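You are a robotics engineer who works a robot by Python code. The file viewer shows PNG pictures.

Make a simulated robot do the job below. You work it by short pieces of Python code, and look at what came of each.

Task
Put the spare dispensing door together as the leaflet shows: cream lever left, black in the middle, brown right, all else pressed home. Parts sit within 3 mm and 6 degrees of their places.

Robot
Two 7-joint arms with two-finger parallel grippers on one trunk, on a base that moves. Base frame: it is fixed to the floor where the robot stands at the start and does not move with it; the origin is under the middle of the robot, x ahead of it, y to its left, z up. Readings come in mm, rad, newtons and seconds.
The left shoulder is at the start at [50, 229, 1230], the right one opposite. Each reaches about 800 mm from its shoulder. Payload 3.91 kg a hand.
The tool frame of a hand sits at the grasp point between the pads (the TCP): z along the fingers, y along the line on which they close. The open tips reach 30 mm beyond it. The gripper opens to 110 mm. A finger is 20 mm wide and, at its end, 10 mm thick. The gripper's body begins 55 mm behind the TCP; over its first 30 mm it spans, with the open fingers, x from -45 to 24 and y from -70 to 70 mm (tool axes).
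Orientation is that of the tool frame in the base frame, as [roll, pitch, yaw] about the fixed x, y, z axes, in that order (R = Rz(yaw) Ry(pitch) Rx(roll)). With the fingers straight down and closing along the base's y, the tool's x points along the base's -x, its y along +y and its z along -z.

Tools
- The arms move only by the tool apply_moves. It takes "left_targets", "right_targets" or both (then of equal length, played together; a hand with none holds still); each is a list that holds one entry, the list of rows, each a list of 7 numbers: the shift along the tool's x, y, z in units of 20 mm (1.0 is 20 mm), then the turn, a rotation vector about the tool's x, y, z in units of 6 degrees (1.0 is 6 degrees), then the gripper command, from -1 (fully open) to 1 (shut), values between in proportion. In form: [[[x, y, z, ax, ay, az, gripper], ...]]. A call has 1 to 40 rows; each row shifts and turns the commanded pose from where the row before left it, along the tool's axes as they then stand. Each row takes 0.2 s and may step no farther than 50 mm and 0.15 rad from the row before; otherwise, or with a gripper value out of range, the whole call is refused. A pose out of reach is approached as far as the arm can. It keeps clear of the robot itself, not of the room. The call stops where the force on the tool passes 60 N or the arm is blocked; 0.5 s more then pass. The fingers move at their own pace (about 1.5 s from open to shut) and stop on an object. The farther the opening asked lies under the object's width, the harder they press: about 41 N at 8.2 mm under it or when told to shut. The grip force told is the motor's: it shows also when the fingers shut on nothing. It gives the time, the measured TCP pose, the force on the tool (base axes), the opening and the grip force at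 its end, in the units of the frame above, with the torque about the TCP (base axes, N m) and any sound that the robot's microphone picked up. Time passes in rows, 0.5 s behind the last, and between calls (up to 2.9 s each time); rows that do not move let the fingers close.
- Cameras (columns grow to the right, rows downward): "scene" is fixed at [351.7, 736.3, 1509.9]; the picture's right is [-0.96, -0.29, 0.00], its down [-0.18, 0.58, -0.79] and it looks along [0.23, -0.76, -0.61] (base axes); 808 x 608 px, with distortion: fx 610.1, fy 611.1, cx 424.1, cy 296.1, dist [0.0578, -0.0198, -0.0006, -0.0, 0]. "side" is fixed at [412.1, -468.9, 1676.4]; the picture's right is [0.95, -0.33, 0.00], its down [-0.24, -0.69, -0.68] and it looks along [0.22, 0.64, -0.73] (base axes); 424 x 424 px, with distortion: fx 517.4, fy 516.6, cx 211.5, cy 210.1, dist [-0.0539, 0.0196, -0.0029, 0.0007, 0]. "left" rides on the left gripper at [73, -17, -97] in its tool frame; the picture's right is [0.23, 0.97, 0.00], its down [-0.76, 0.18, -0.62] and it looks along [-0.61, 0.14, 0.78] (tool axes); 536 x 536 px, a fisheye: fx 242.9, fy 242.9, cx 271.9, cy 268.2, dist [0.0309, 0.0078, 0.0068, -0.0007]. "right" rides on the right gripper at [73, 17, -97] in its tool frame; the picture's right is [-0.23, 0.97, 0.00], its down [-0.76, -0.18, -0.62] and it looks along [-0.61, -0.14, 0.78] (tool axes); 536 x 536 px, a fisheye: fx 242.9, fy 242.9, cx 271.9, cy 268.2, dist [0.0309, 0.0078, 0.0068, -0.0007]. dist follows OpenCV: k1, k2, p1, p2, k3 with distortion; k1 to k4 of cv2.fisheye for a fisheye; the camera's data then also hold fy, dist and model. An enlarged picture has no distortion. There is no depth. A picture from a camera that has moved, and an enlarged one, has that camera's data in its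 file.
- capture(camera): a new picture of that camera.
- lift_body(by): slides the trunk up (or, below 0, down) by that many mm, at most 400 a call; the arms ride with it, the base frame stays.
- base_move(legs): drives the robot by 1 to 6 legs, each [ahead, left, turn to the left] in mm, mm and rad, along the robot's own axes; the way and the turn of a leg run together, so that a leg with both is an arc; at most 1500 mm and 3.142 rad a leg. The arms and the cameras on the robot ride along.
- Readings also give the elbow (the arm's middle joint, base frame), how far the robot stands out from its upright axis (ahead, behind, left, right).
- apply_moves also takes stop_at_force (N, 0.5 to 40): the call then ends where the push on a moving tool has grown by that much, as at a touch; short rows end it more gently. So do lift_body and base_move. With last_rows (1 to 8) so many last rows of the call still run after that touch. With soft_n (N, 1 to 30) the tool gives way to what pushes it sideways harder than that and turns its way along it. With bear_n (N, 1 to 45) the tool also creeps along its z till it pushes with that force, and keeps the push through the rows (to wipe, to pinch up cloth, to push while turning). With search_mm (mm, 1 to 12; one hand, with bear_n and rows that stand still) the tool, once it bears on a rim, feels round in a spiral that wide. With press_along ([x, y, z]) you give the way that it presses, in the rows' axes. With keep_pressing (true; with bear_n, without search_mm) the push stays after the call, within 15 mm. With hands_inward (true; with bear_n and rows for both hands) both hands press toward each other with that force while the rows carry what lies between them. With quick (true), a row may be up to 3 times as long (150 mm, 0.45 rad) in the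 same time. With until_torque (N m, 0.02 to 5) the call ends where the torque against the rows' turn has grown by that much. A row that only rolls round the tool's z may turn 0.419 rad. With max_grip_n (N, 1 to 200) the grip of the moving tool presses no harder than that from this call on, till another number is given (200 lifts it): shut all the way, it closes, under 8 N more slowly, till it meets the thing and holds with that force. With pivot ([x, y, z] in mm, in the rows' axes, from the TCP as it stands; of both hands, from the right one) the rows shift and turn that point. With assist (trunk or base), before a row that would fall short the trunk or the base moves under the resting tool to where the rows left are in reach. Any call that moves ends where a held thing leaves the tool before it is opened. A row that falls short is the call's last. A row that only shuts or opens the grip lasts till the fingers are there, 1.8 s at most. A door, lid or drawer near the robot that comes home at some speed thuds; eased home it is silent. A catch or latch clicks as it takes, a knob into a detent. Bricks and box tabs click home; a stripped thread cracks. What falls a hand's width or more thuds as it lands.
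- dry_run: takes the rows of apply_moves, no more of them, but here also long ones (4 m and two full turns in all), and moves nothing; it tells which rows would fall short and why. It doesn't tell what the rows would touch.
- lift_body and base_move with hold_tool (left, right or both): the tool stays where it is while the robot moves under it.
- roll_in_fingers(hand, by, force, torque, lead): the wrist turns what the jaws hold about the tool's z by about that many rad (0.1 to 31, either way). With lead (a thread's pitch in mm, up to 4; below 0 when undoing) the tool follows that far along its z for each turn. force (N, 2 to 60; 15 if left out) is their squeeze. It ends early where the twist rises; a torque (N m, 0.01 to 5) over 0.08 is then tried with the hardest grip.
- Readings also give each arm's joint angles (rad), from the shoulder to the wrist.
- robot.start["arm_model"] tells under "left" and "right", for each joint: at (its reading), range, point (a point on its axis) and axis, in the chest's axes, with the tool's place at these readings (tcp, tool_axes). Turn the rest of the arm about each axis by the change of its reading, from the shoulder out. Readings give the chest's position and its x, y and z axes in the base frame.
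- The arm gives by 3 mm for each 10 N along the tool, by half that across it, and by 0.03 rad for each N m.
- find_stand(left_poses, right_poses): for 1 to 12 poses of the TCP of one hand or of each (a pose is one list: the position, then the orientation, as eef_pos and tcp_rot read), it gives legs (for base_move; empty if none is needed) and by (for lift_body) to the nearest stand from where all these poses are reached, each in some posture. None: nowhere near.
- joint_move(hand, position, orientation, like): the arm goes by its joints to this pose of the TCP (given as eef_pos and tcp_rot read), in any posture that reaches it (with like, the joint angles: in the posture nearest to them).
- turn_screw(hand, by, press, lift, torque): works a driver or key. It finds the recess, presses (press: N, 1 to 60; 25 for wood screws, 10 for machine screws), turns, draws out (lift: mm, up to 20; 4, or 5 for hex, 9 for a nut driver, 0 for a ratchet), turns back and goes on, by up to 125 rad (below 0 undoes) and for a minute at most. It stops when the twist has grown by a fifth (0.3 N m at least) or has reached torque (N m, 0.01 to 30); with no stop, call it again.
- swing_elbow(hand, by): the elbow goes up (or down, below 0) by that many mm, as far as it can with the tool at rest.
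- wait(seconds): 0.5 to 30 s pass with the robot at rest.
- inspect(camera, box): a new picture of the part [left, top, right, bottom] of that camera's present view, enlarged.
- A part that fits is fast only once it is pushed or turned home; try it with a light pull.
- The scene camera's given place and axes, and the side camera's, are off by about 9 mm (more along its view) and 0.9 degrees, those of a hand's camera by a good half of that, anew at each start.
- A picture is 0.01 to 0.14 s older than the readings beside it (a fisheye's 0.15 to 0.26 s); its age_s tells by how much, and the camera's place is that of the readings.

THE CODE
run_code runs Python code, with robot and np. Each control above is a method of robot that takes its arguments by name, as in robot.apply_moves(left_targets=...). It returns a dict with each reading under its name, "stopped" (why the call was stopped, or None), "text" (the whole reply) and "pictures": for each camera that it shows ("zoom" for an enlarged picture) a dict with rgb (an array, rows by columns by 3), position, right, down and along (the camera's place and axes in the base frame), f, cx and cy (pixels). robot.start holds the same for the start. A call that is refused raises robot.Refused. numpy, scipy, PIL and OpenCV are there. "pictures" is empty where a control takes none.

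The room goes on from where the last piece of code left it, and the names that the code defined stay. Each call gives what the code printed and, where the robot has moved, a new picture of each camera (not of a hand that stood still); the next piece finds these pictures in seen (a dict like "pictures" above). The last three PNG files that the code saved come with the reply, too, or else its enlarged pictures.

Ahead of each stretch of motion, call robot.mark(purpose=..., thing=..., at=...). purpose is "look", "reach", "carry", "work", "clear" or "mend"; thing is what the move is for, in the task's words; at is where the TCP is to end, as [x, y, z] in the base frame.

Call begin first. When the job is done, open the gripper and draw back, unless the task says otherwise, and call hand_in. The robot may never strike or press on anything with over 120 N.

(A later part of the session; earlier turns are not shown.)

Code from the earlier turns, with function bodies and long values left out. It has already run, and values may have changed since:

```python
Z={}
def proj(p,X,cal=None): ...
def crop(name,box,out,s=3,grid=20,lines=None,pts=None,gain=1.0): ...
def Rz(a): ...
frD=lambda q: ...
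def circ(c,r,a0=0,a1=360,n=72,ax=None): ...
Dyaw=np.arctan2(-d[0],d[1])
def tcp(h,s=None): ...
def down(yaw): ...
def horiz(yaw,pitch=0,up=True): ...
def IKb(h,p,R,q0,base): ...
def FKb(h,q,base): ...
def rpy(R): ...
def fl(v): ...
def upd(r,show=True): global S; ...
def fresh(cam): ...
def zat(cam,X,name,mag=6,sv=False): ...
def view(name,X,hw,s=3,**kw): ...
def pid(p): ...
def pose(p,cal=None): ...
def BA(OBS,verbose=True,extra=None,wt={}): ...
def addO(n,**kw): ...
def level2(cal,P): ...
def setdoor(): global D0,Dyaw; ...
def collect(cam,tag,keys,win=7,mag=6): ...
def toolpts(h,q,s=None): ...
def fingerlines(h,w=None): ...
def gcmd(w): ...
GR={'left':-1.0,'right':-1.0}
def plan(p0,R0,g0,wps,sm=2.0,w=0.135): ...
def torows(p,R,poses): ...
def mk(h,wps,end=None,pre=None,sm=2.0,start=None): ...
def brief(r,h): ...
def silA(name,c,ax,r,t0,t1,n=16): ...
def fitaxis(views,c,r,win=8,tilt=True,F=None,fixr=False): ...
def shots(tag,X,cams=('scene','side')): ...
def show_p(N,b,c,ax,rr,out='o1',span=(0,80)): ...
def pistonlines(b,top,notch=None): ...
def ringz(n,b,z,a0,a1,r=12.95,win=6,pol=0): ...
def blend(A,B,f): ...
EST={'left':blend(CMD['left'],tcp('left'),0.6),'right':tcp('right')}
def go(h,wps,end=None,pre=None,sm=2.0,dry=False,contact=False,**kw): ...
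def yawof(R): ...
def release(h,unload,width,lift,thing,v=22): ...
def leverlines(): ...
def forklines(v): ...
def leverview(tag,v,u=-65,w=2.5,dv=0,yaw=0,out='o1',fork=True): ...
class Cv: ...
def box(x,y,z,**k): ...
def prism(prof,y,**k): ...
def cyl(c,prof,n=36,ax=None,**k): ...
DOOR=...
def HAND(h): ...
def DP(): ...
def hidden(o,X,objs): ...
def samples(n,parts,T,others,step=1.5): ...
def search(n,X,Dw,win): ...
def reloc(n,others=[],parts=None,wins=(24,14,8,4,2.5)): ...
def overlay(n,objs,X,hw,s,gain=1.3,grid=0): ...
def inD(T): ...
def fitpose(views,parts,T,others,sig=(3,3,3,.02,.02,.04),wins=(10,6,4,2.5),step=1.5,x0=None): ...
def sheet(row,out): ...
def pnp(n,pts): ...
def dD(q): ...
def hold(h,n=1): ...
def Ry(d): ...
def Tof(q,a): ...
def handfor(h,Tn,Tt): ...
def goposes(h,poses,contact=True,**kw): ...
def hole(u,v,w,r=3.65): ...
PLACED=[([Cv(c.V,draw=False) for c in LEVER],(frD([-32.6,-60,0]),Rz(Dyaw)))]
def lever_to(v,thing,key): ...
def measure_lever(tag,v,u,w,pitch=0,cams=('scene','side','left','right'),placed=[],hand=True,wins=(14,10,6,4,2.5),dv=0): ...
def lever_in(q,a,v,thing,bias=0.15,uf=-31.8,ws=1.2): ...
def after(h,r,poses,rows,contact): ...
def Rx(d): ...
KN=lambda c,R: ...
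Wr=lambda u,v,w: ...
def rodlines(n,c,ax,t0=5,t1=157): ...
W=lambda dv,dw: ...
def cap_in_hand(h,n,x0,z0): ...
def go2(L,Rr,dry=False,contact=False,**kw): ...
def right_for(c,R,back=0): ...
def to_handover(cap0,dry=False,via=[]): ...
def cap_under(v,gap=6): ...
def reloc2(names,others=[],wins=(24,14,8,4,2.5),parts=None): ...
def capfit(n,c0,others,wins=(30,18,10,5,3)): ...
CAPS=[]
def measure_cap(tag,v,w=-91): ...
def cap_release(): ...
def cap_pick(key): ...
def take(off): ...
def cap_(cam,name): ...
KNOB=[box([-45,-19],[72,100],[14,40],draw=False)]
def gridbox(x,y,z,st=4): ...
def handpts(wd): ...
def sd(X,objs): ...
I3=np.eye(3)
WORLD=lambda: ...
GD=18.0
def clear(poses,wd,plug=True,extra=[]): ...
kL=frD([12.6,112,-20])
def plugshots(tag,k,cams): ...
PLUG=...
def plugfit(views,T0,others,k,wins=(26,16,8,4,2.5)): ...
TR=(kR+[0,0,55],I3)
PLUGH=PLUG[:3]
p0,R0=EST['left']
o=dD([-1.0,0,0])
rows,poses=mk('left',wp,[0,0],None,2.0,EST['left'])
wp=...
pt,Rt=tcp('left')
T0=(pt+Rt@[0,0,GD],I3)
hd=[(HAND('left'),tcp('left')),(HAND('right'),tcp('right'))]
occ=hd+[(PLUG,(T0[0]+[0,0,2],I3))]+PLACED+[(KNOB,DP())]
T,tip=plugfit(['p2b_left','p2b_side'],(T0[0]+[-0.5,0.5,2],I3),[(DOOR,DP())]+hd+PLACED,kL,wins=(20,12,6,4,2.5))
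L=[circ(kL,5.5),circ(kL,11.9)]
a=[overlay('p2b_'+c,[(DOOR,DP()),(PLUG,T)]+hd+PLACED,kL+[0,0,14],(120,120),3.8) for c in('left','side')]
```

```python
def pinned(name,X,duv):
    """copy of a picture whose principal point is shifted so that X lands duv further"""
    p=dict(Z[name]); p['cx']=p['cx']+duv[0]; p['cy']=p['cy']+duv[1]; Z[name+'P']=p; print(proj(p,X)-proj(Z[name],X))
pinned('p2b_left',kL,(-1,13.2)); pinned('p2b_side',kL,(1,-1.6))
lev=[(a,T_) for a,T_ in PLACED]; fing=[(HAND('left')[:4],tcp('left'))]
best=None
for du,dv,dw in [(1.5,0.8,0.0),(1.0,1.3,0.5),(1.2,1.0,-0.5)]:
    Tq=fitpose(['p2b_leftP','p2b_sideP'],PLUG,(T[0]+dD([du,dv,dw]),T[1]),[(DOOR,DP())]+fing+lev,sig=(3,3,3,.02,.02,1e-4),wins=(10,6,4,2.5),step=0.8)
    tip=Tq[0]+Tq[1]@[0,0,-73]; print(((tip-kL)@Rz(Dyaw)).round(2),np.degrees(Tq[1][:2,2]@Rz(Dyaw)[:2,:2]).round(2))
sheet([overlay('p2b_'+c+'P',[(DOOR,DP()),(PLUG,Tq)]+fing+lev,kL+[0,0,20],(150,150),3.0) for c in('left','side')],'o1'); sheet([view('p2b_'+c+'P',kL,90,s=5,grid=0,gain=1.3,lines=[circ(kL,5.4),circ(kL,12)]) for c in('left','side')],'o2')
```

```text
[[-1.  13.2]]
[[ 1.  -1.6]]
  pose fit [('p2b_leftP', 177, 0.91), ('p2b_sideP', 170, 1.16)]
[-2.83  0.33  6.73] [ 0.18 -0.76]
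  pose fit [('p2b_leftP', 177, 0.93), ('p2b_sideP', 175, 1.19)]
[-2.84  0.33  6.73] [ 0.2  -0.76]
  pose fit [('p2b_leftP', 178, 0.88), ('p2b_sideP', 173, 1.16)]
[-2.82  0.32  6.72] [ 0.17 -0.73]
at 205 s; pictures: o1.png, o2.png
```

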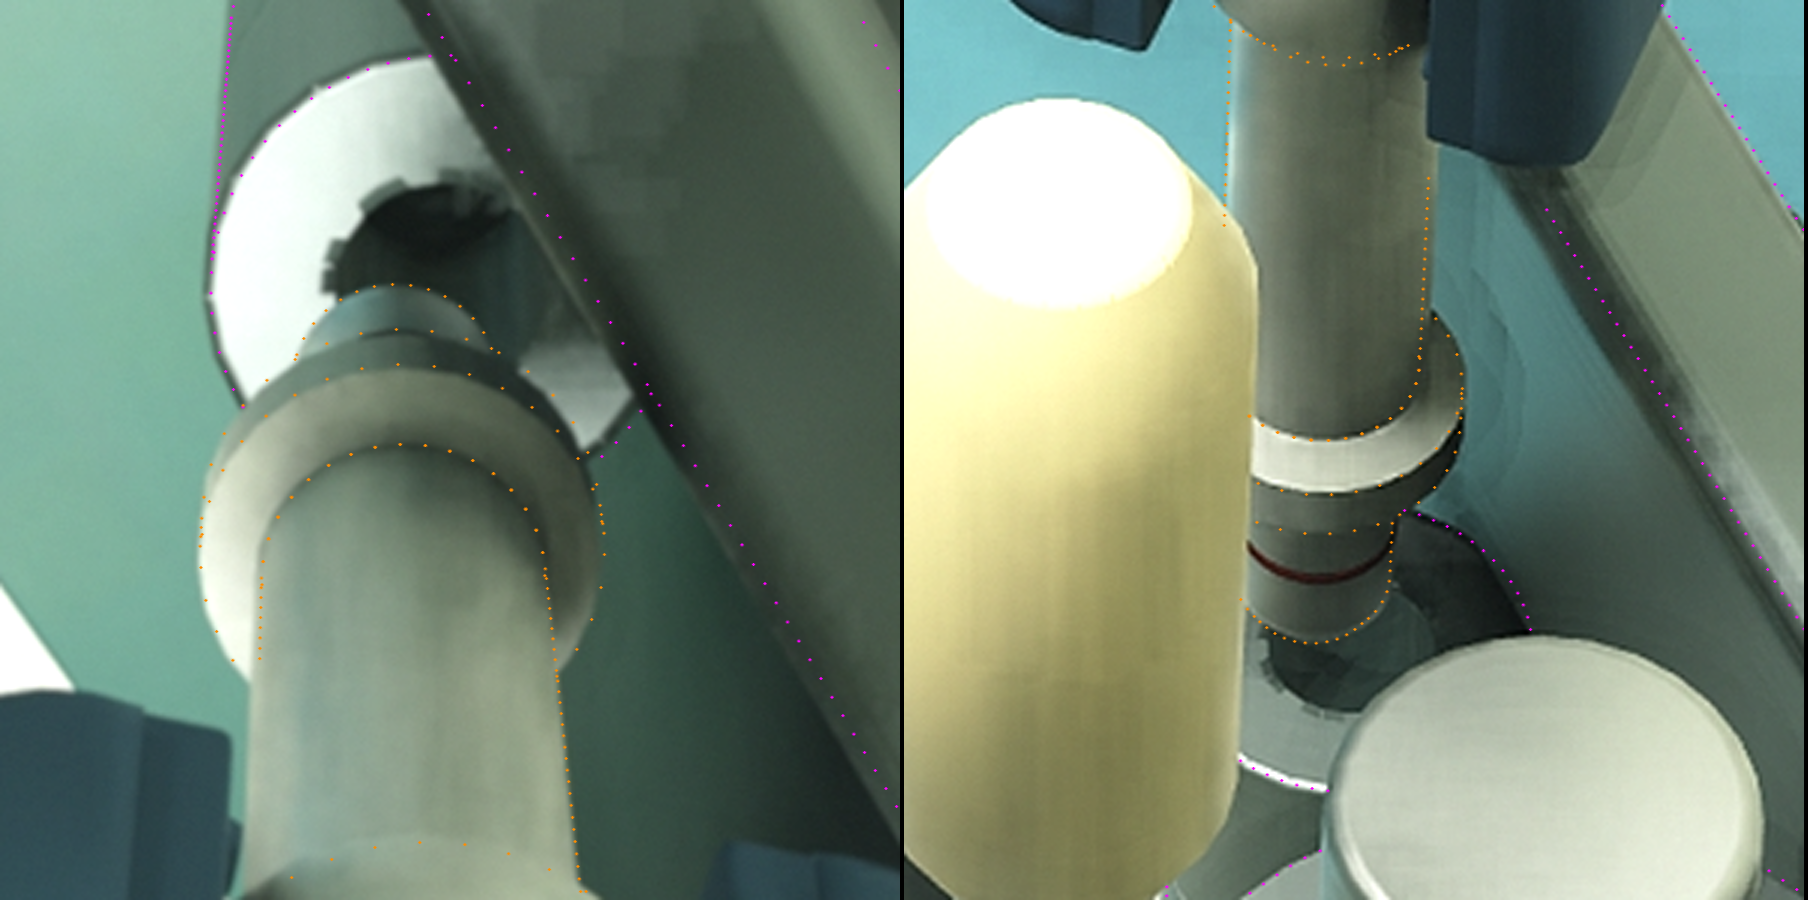

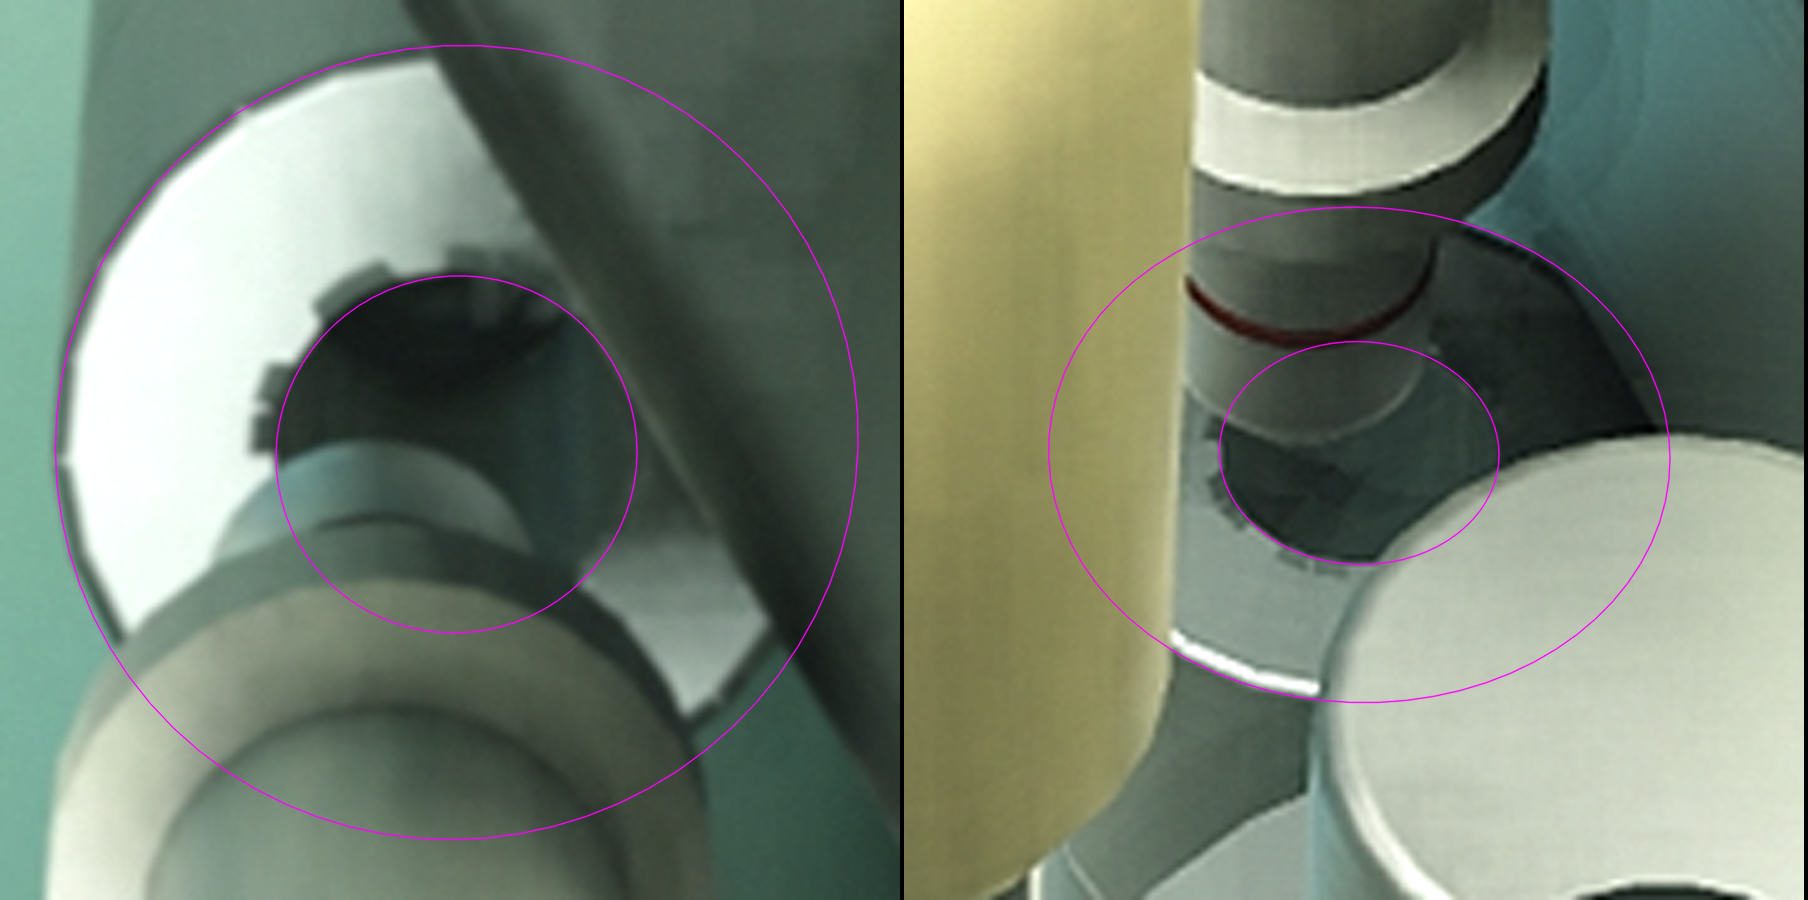

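```python
p0,R0=EST['left']; pm=tcp('left')[0]; d=dD([2.75,-0.3,0])
robot.mark(purpose='work',thing='prime plug',at=fl(p0+d-[0,0,25.5]))
r=go('left',[(p0+d-[0,0,3.2],None,None,2.3),(p0+d-[0,0,26.5],None,None,3)],sm=1,stop_at_force=7,contact=True,end=[0])
print([l for l in r['text'].split('\n') if 'heard' in l]); print('travel',tcp('left')[0]-pm)
plugshots('p2c',kL,['left','side','scene'])
TL=(kL+[0,0,55],I3); fing=[(HAND('left')[:4],tcp('left'))]
sheet([overlay('p2c_'+c,[(DOOR,DP()),(PLUGH,TL)]+fing+lev,kL+[0,0,12],(150,150),2.2) for c in('left','side','scene')],'o1')
```

```text
t 207.7 stop None left [ 605.1   31.9 1053.7] F [-3.7, 3.0, 2.4] M [0.05, 0.05, 0.01] w 16.4 gf 40.9 q [ 1.57  0.73 -1.55  1.81 -1.56  1.6   2.11] elbow [488.8, 306.0, 1235.1]
  > left joints allow a turn about the tool's z of: [5.061, -0.873]
  > heard: snap
  rows 12 err [-0.55  0.99  2.  ] [ 0.04  0.23 -0.02] chest [133.1, -65.9, 1233.8]
['heard: snap']
travel [  2.9   1.5 -22.7]
at 208 s; pictures: scene, right, left, side, o1.png
```

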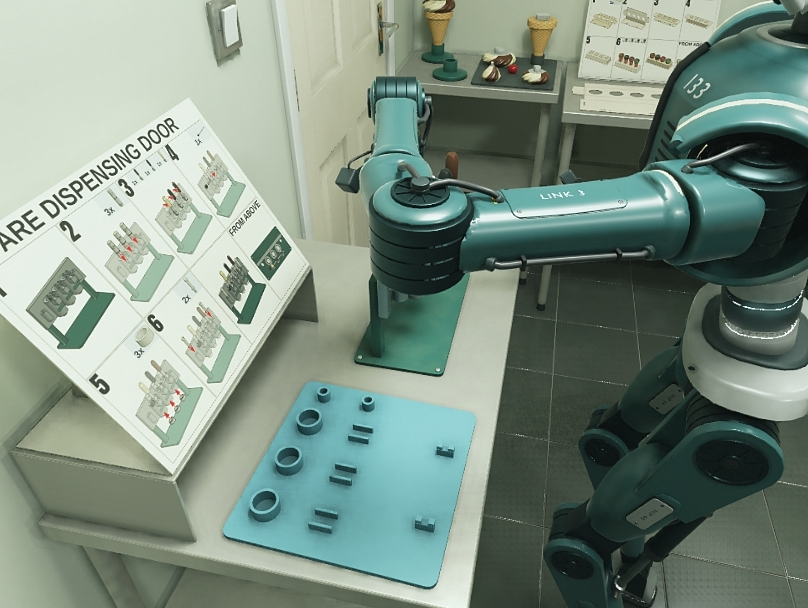

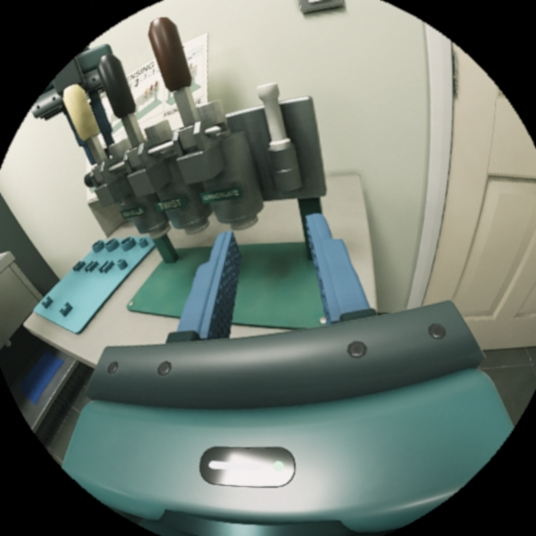

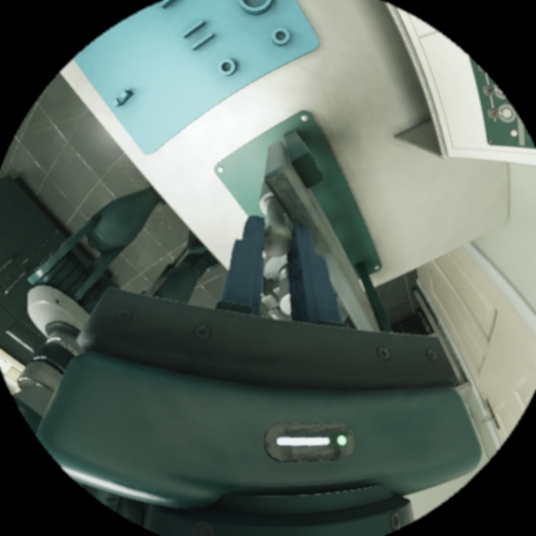

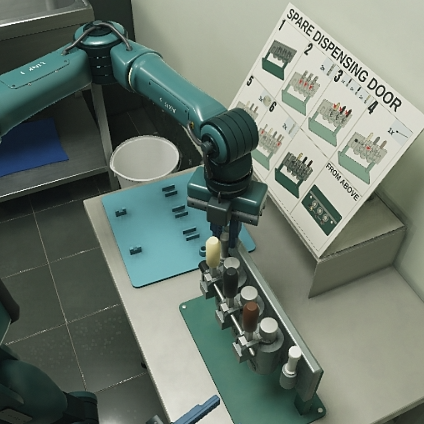

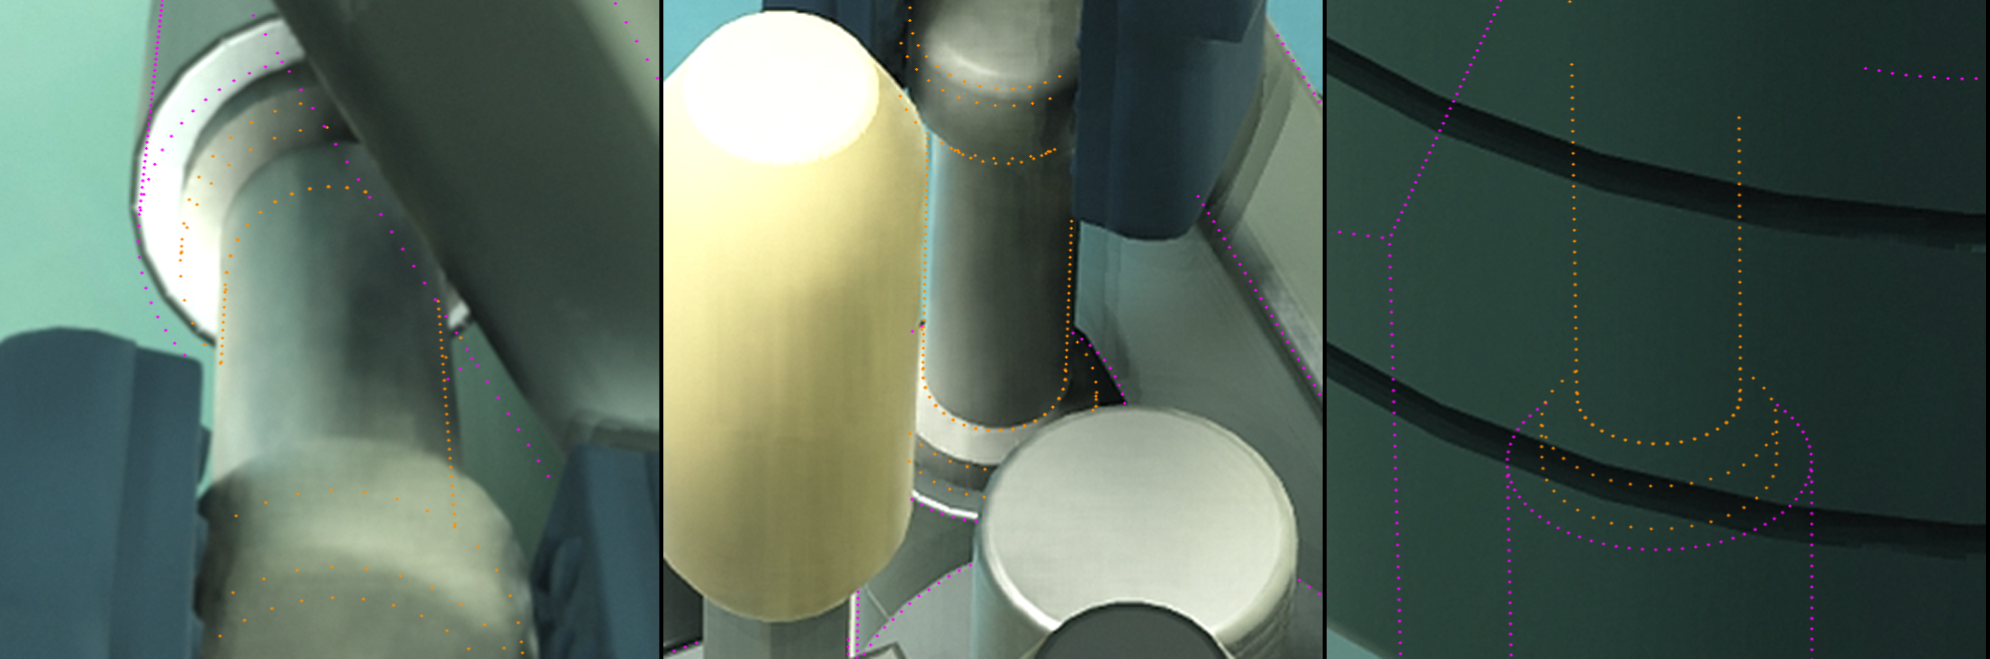

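```python
p,R=EST['left']; p1=p+[-0.5,0.4,0.8]
wp=[(p1+[0,0,28],None,None,16),(np.array([575,110,1095.]),None,60,36),(np.array([465,330,1020.]),down(205),80,42)]
poses=[(p1,R,gcmd(31))]+plan(p1,R,gcmd(31),wp,1.5)
for pp,RR,g in poses: clear([(pp,RR)],55*(1-g),False,[(PLUGH,TL),(PLUGH,TR)])
rows=torows(p,R,poses); print([round(55*(1-x[6])) for x in rows]); print(robot.dry_run(left_targets=[rows])['text'])
```

```text
[ 605.   31. 1052.] {'fing': 2, 'body': 16, 'cam': 72}
[ 605.   31. 1058.] {'fing': 5, 'body': 18, 'cam': 77}
[ 605.   32. 1072.] {'fing': 9, 'body': 24, 'cam': 91}
[ 599.   48. 1083.] {'fing': 17, 'body': 36, 'cam': 102}
[ 587.   78. 1089.] {'fing': 23, 'body': 53, 'cam': 108}
[ 574.  111. 1092.] {'fing': 40, 'body': 69, 'cam': 123}
[ 557.  147. 1082.] {'fing': 42, 'body': 85, 'cam': 129}
[ 540.  181. 1071.] {'fing': 69, 'body': 85, 'cam': 132}
[ 522.  216. 1059.] {'fing': 105, 'body': 93, 'cam': 167}
[ 505.  250. 1047.] {'fing': 139, 'body': 110, 'cam': 200}
[ 487.  286. 1035.] {'fing': 175, 'body': 148, 'cam': 225}
[ 471.  317. 1024.] {'fing': 207, 'body': 181, 'cam': 229}
[ 465.  330. 1020.] {'fing': 220, 'body': 195, 'cam': 231}
[31, 31, 31, 60, 60, 60, 80, 80, 80, 80, 80, 80, 80]
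every row is in reach
at 208 s; pictures: scene, side
```

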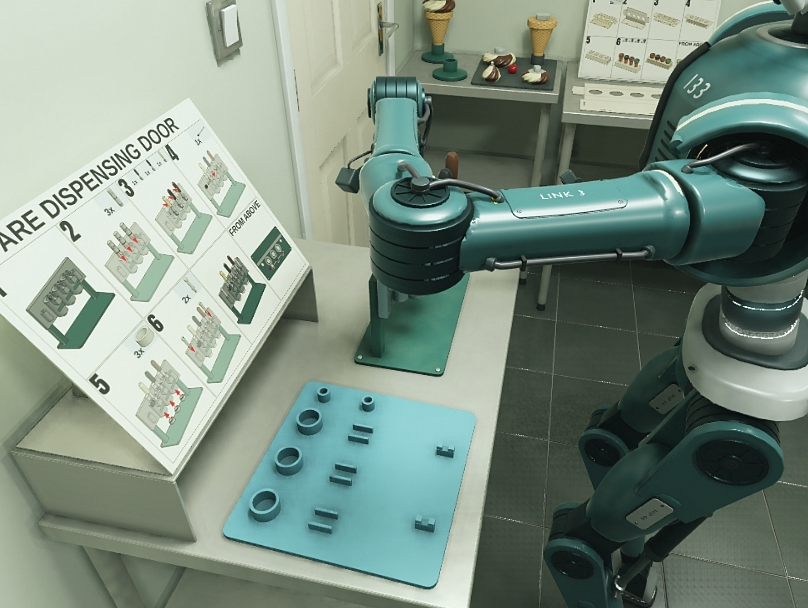

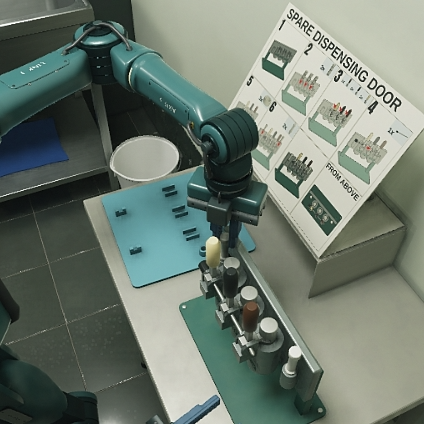

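```python
wp=[(p1+[0,0,34],None,None,16),(np.array([578,110,1100.]),None,None,36),(np.array([465,330,1020.]),down(205),80,42)]
poses=[(p1,R,GR['left']),(p1,R,gcmd(31))]+plan(p1,R,gcmd(31),wp,1.5)
rows=torows(p,R,poses); robot.mark(purpose='clear',thing='prime plug',at=fl(poses[-1][0]))
r=upd(robot.apply_moves(left_targets=[rows]),False); after('left',r,poses,rows,False)
print([l for l in r['text'].split('\n') if 'heard' in l])
zat('scene',frD([0,40,10]),'F_scene',mag=4); zat('scene',kL+[0,0,20],'Fz_scene',mag=8); zat('side',frD([-5,0,20]),'F_side',mag=2.4); zat('right',frD([0,-30,0]),'F_right',mag=1.9)
sheet([view('F_scene',frD([0,40,10]),(300,300),s=1.5,gain=1.25,grid=0),crop('F_side',[0,0,424,424],None,s=2.1,gain=1.2,grid=0)],'o1')
sheet([crop('F_right',[0,0,536,536],None,s=1.7,gain=1.4,grid=0),overlay('Fz_scene',[(DOOR,DP()),(PLUGH,TL)],kL+[0,0,20],(300,300),1.5)],'o2')
```

```text
t 211.4 stop None left [ 464.3  331.8 1021.2] F [0.4, -0.3, 0.8] M [0.01, -0.01, 0.01] w 80.2 gf 0.0 q [ 1.5   1.86 -1.58  2.23 -1.6   1.49  0.95] elbow [195.3, 463.0, 1236.2]
  > left joints allow a turn about the tool's z of: [3.84, -1.92]
  rows 15 err [-0.7  1.8  1.2] [-0.11 -0.24 -0.08] chest [133.7, -64.8, 1230.2]
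[]
at 211 s; pictures: scene, right, left, side, o1.png, o2.png
```

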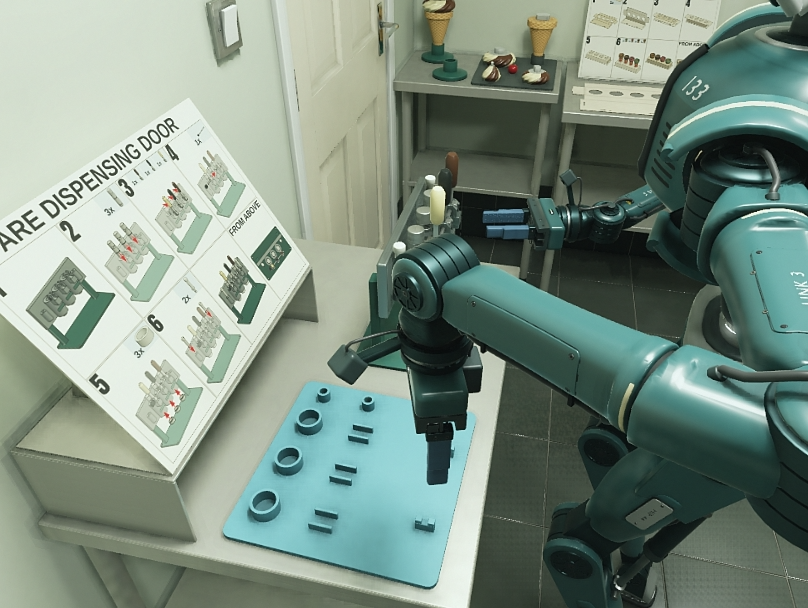

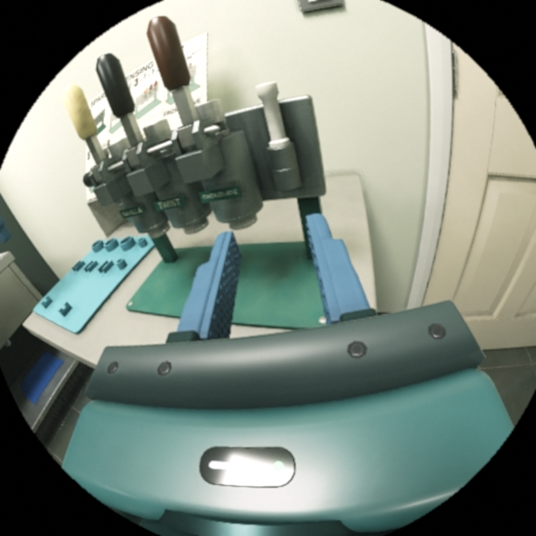

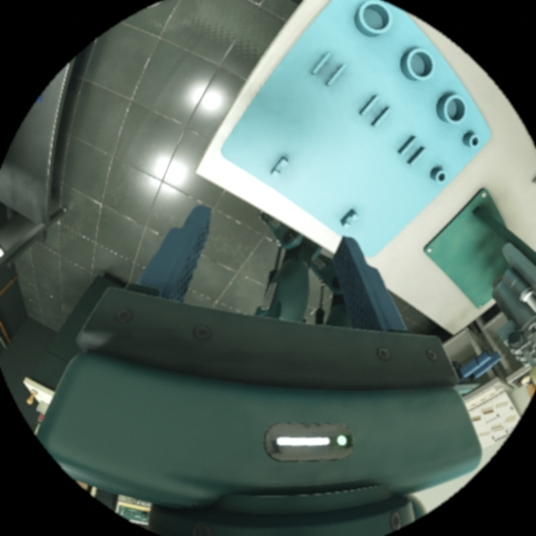

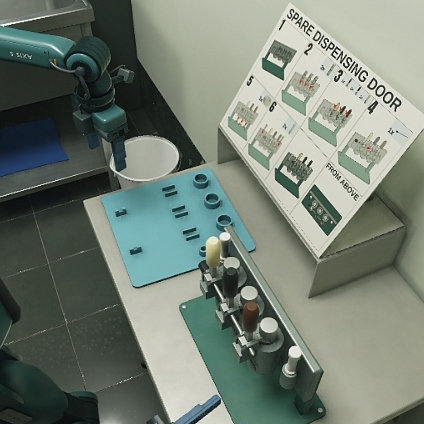

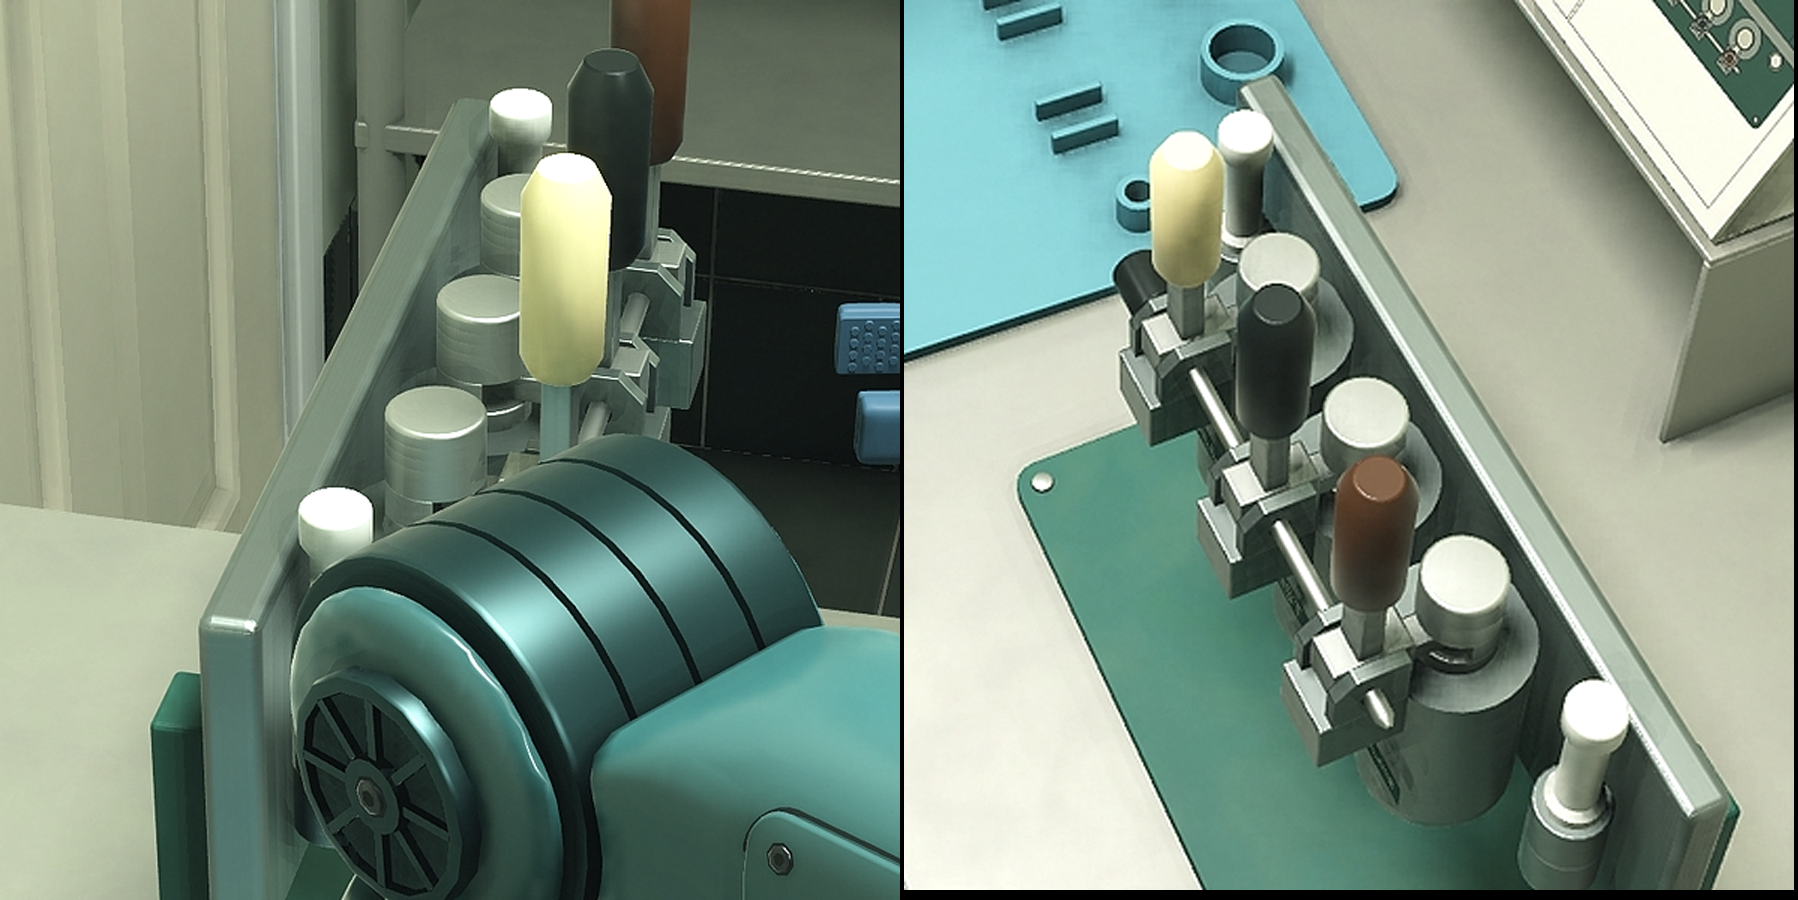

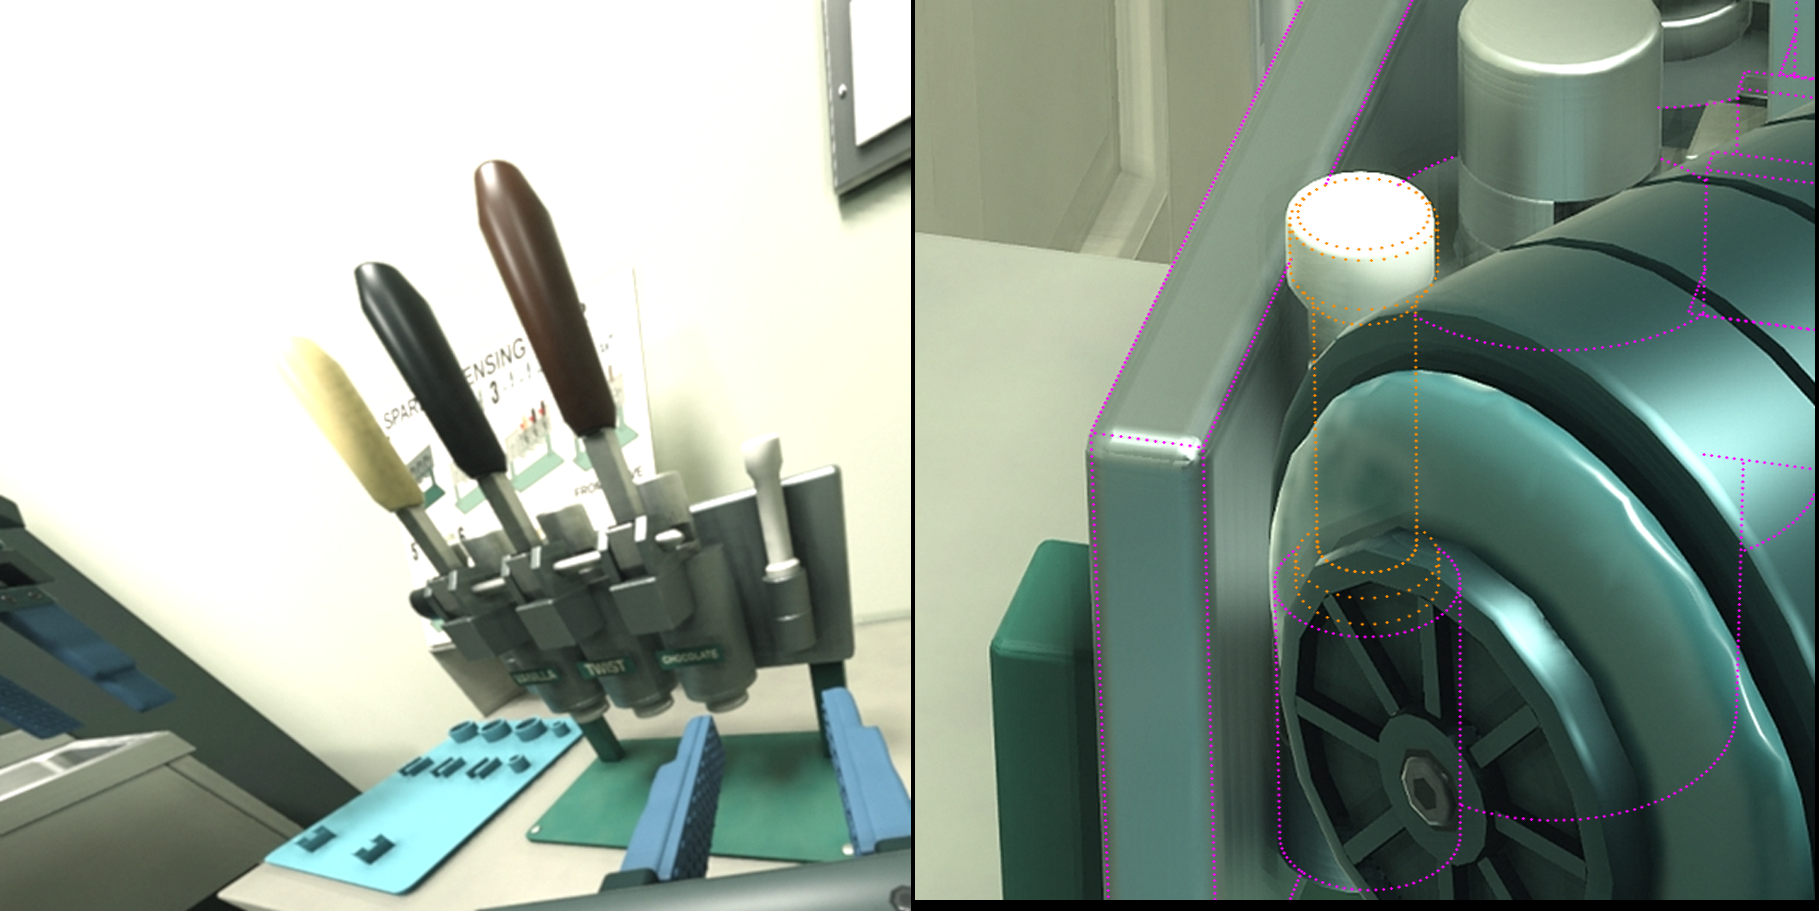

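```python
zat('side',frD([0,60,30]),'G1_side',mag=6); zat('side',frD([0,-70,25]),'G2_side',mag=6)
try: zat('left',kL+[0,0,10],'G_left',mag=6)
except Exception as e: print(e)
zat('right',frD([0,0,-75]),'G_right',mag=4); zat('right',frD([-32,20,22]),'Gr_right',mag=4)
tops=[circ(frD([0,v_,34]),12.2) for v_ in(60,0,-60)]+[circ(frD([12.6,v_,35.5]),8.4) for v_ in(112,-112)]+[circ(frD([-32.2,v_,106]),6.5) for v_ in(60,0,-60)]
sheet([crop(n,[0,0,424,424],None,s=2.1,gain=1.1,grid=0,lines=tops) for n in('G1_side','G2_side')],'o1')
hd=[(HAND('right'),tcp('right'))]
reloc2(['G_right','Gr_right'],hd+CAPS+PLACED)
for i,c in enumerate(CAPS): c[0][0].draw=True
sheet([overlay('G_right',[(DOOR,DP())]+CAPS+hd,frD([0,0,-75]),(536,536),1.2,1.6),crop('Gr_right',[0,0,536,536],None,s=1.2,gain=1.4,grid=0),crop('G_left',[0,0,536,536],None,s=1.2,gain=1.4,grid=0)],'o2')
for nm,TT_,vs in(('left plug',TL,['G1_side','Fz_scene']),('right plug',TR,['G2_side'])):
    Tq=fitpose(vs,PLUGH,TT_,[(DOOR,DP())]+PLACED,sig=(.3,.3,3,.01,.01,1e-4),wins=(8,5,3,2),step=1); print(nm,((Tq[0]-TT_[0])@Rz(Dyaw)).round(2),np.degrees(Tq[1][:2,2]).round(2))
```

```text
pose fit [('G_right', 449, 0.88), ('Gr_right', 530, 0.85)]
  reloc door seemed at [1.05 2.47 0.74] [ 0.22 -0.1   0.42]
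  pose fit [('G1_side', 209, 0.79), ('Fz_scene', 150, 0.97)]
left plug [0.48 0.11 0.66] [0.09 0.52]
  pose fit [('G2_side', 152, 0.94)]
right plug [ 0.38 -0.43  1.07] [0.35 0.12]
at 211 s; pictures: o1.png, o2.png
```

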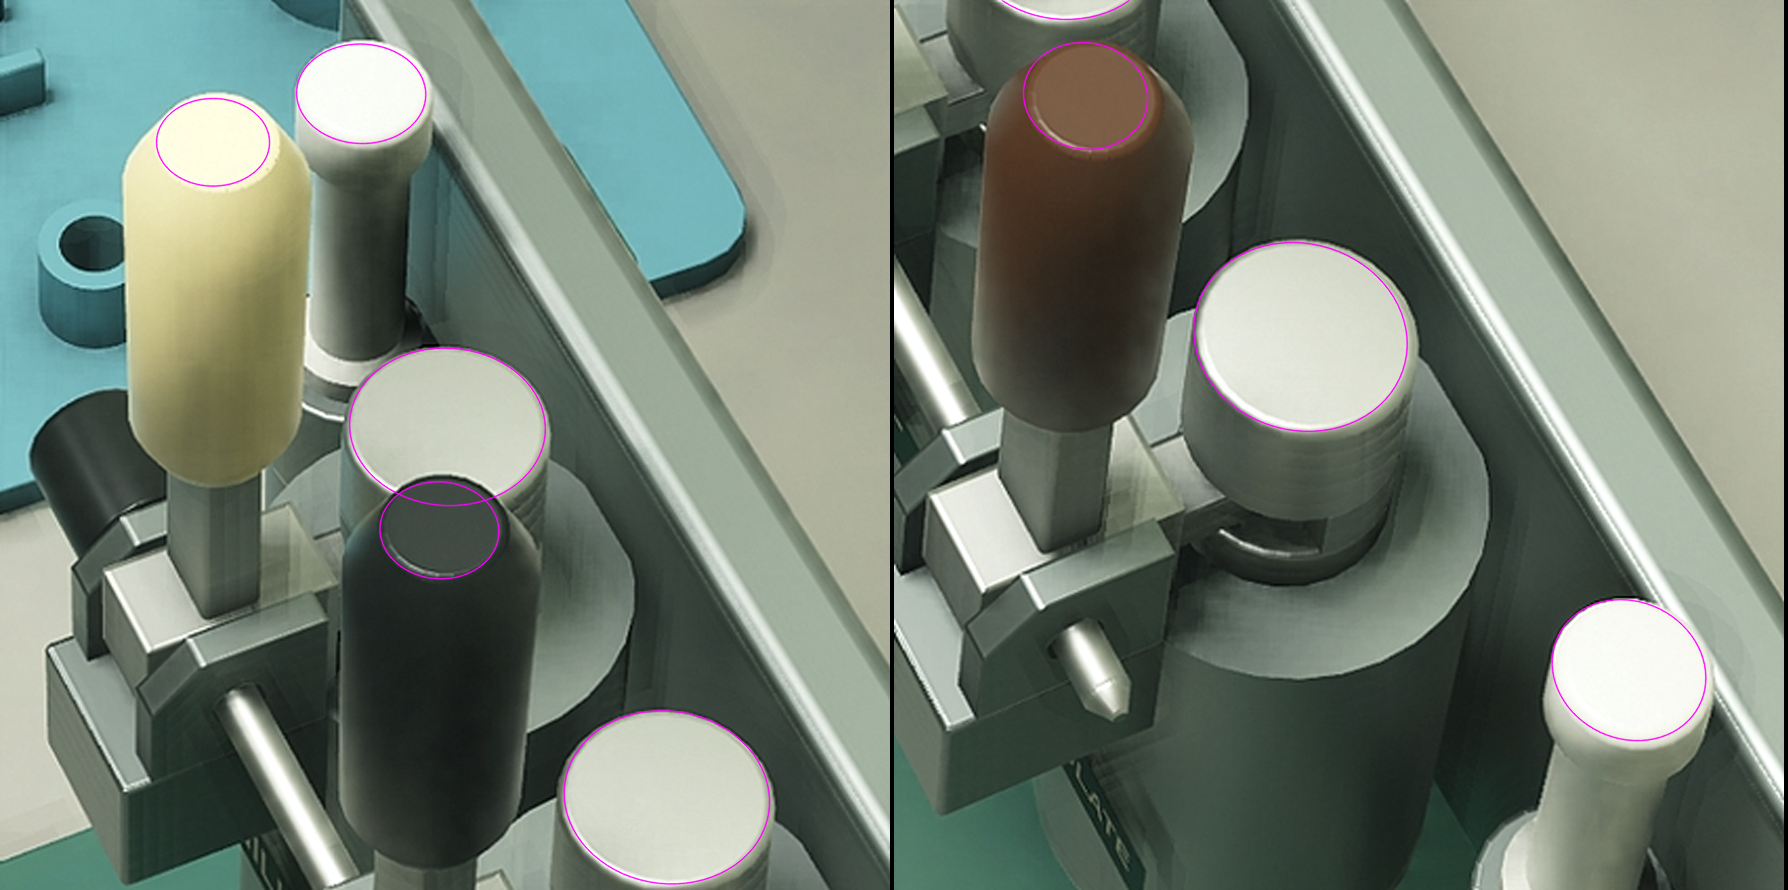

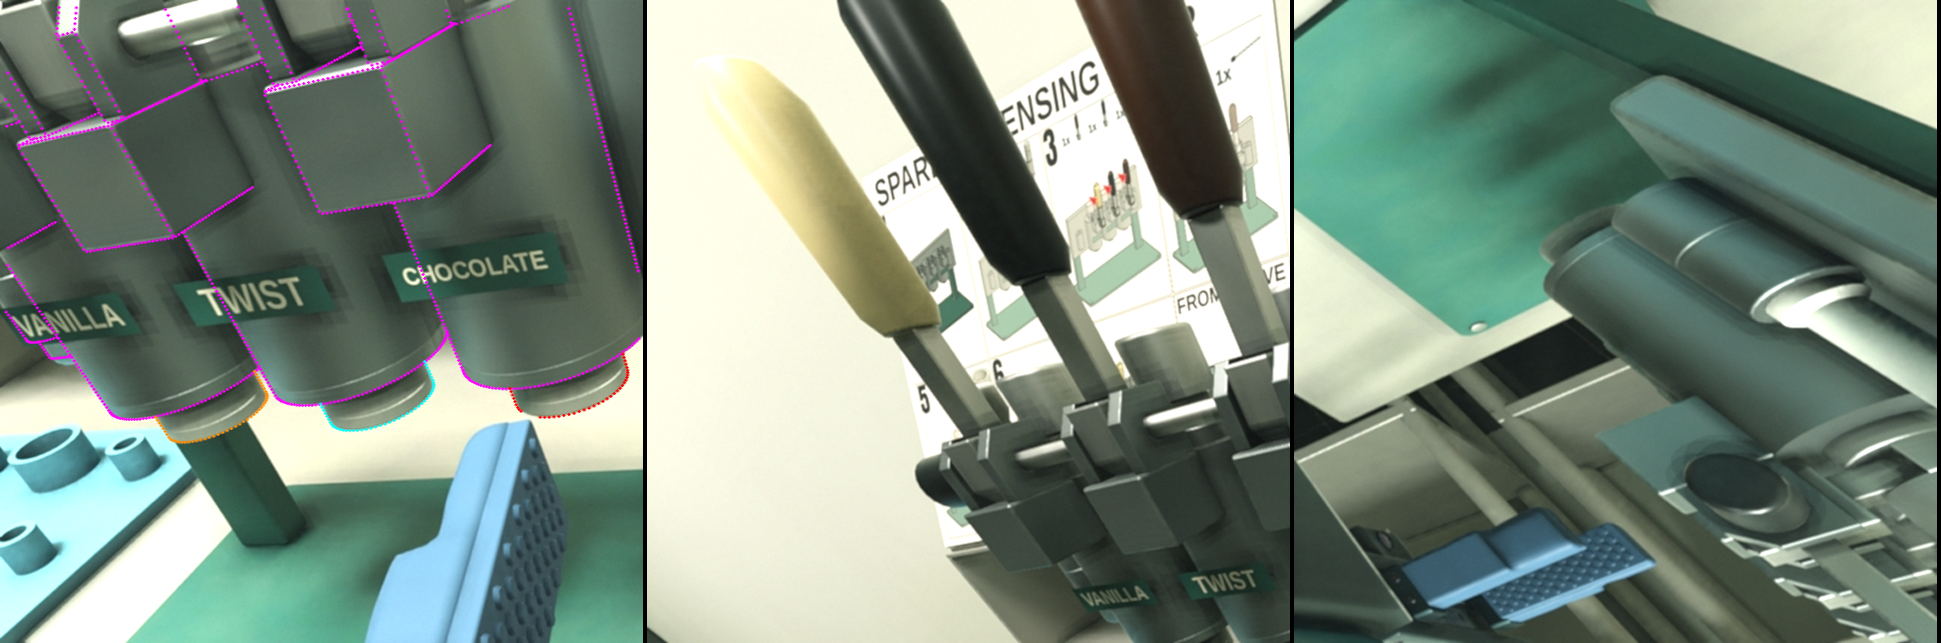

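Request:
hand_in()

```text
Handed in.
```

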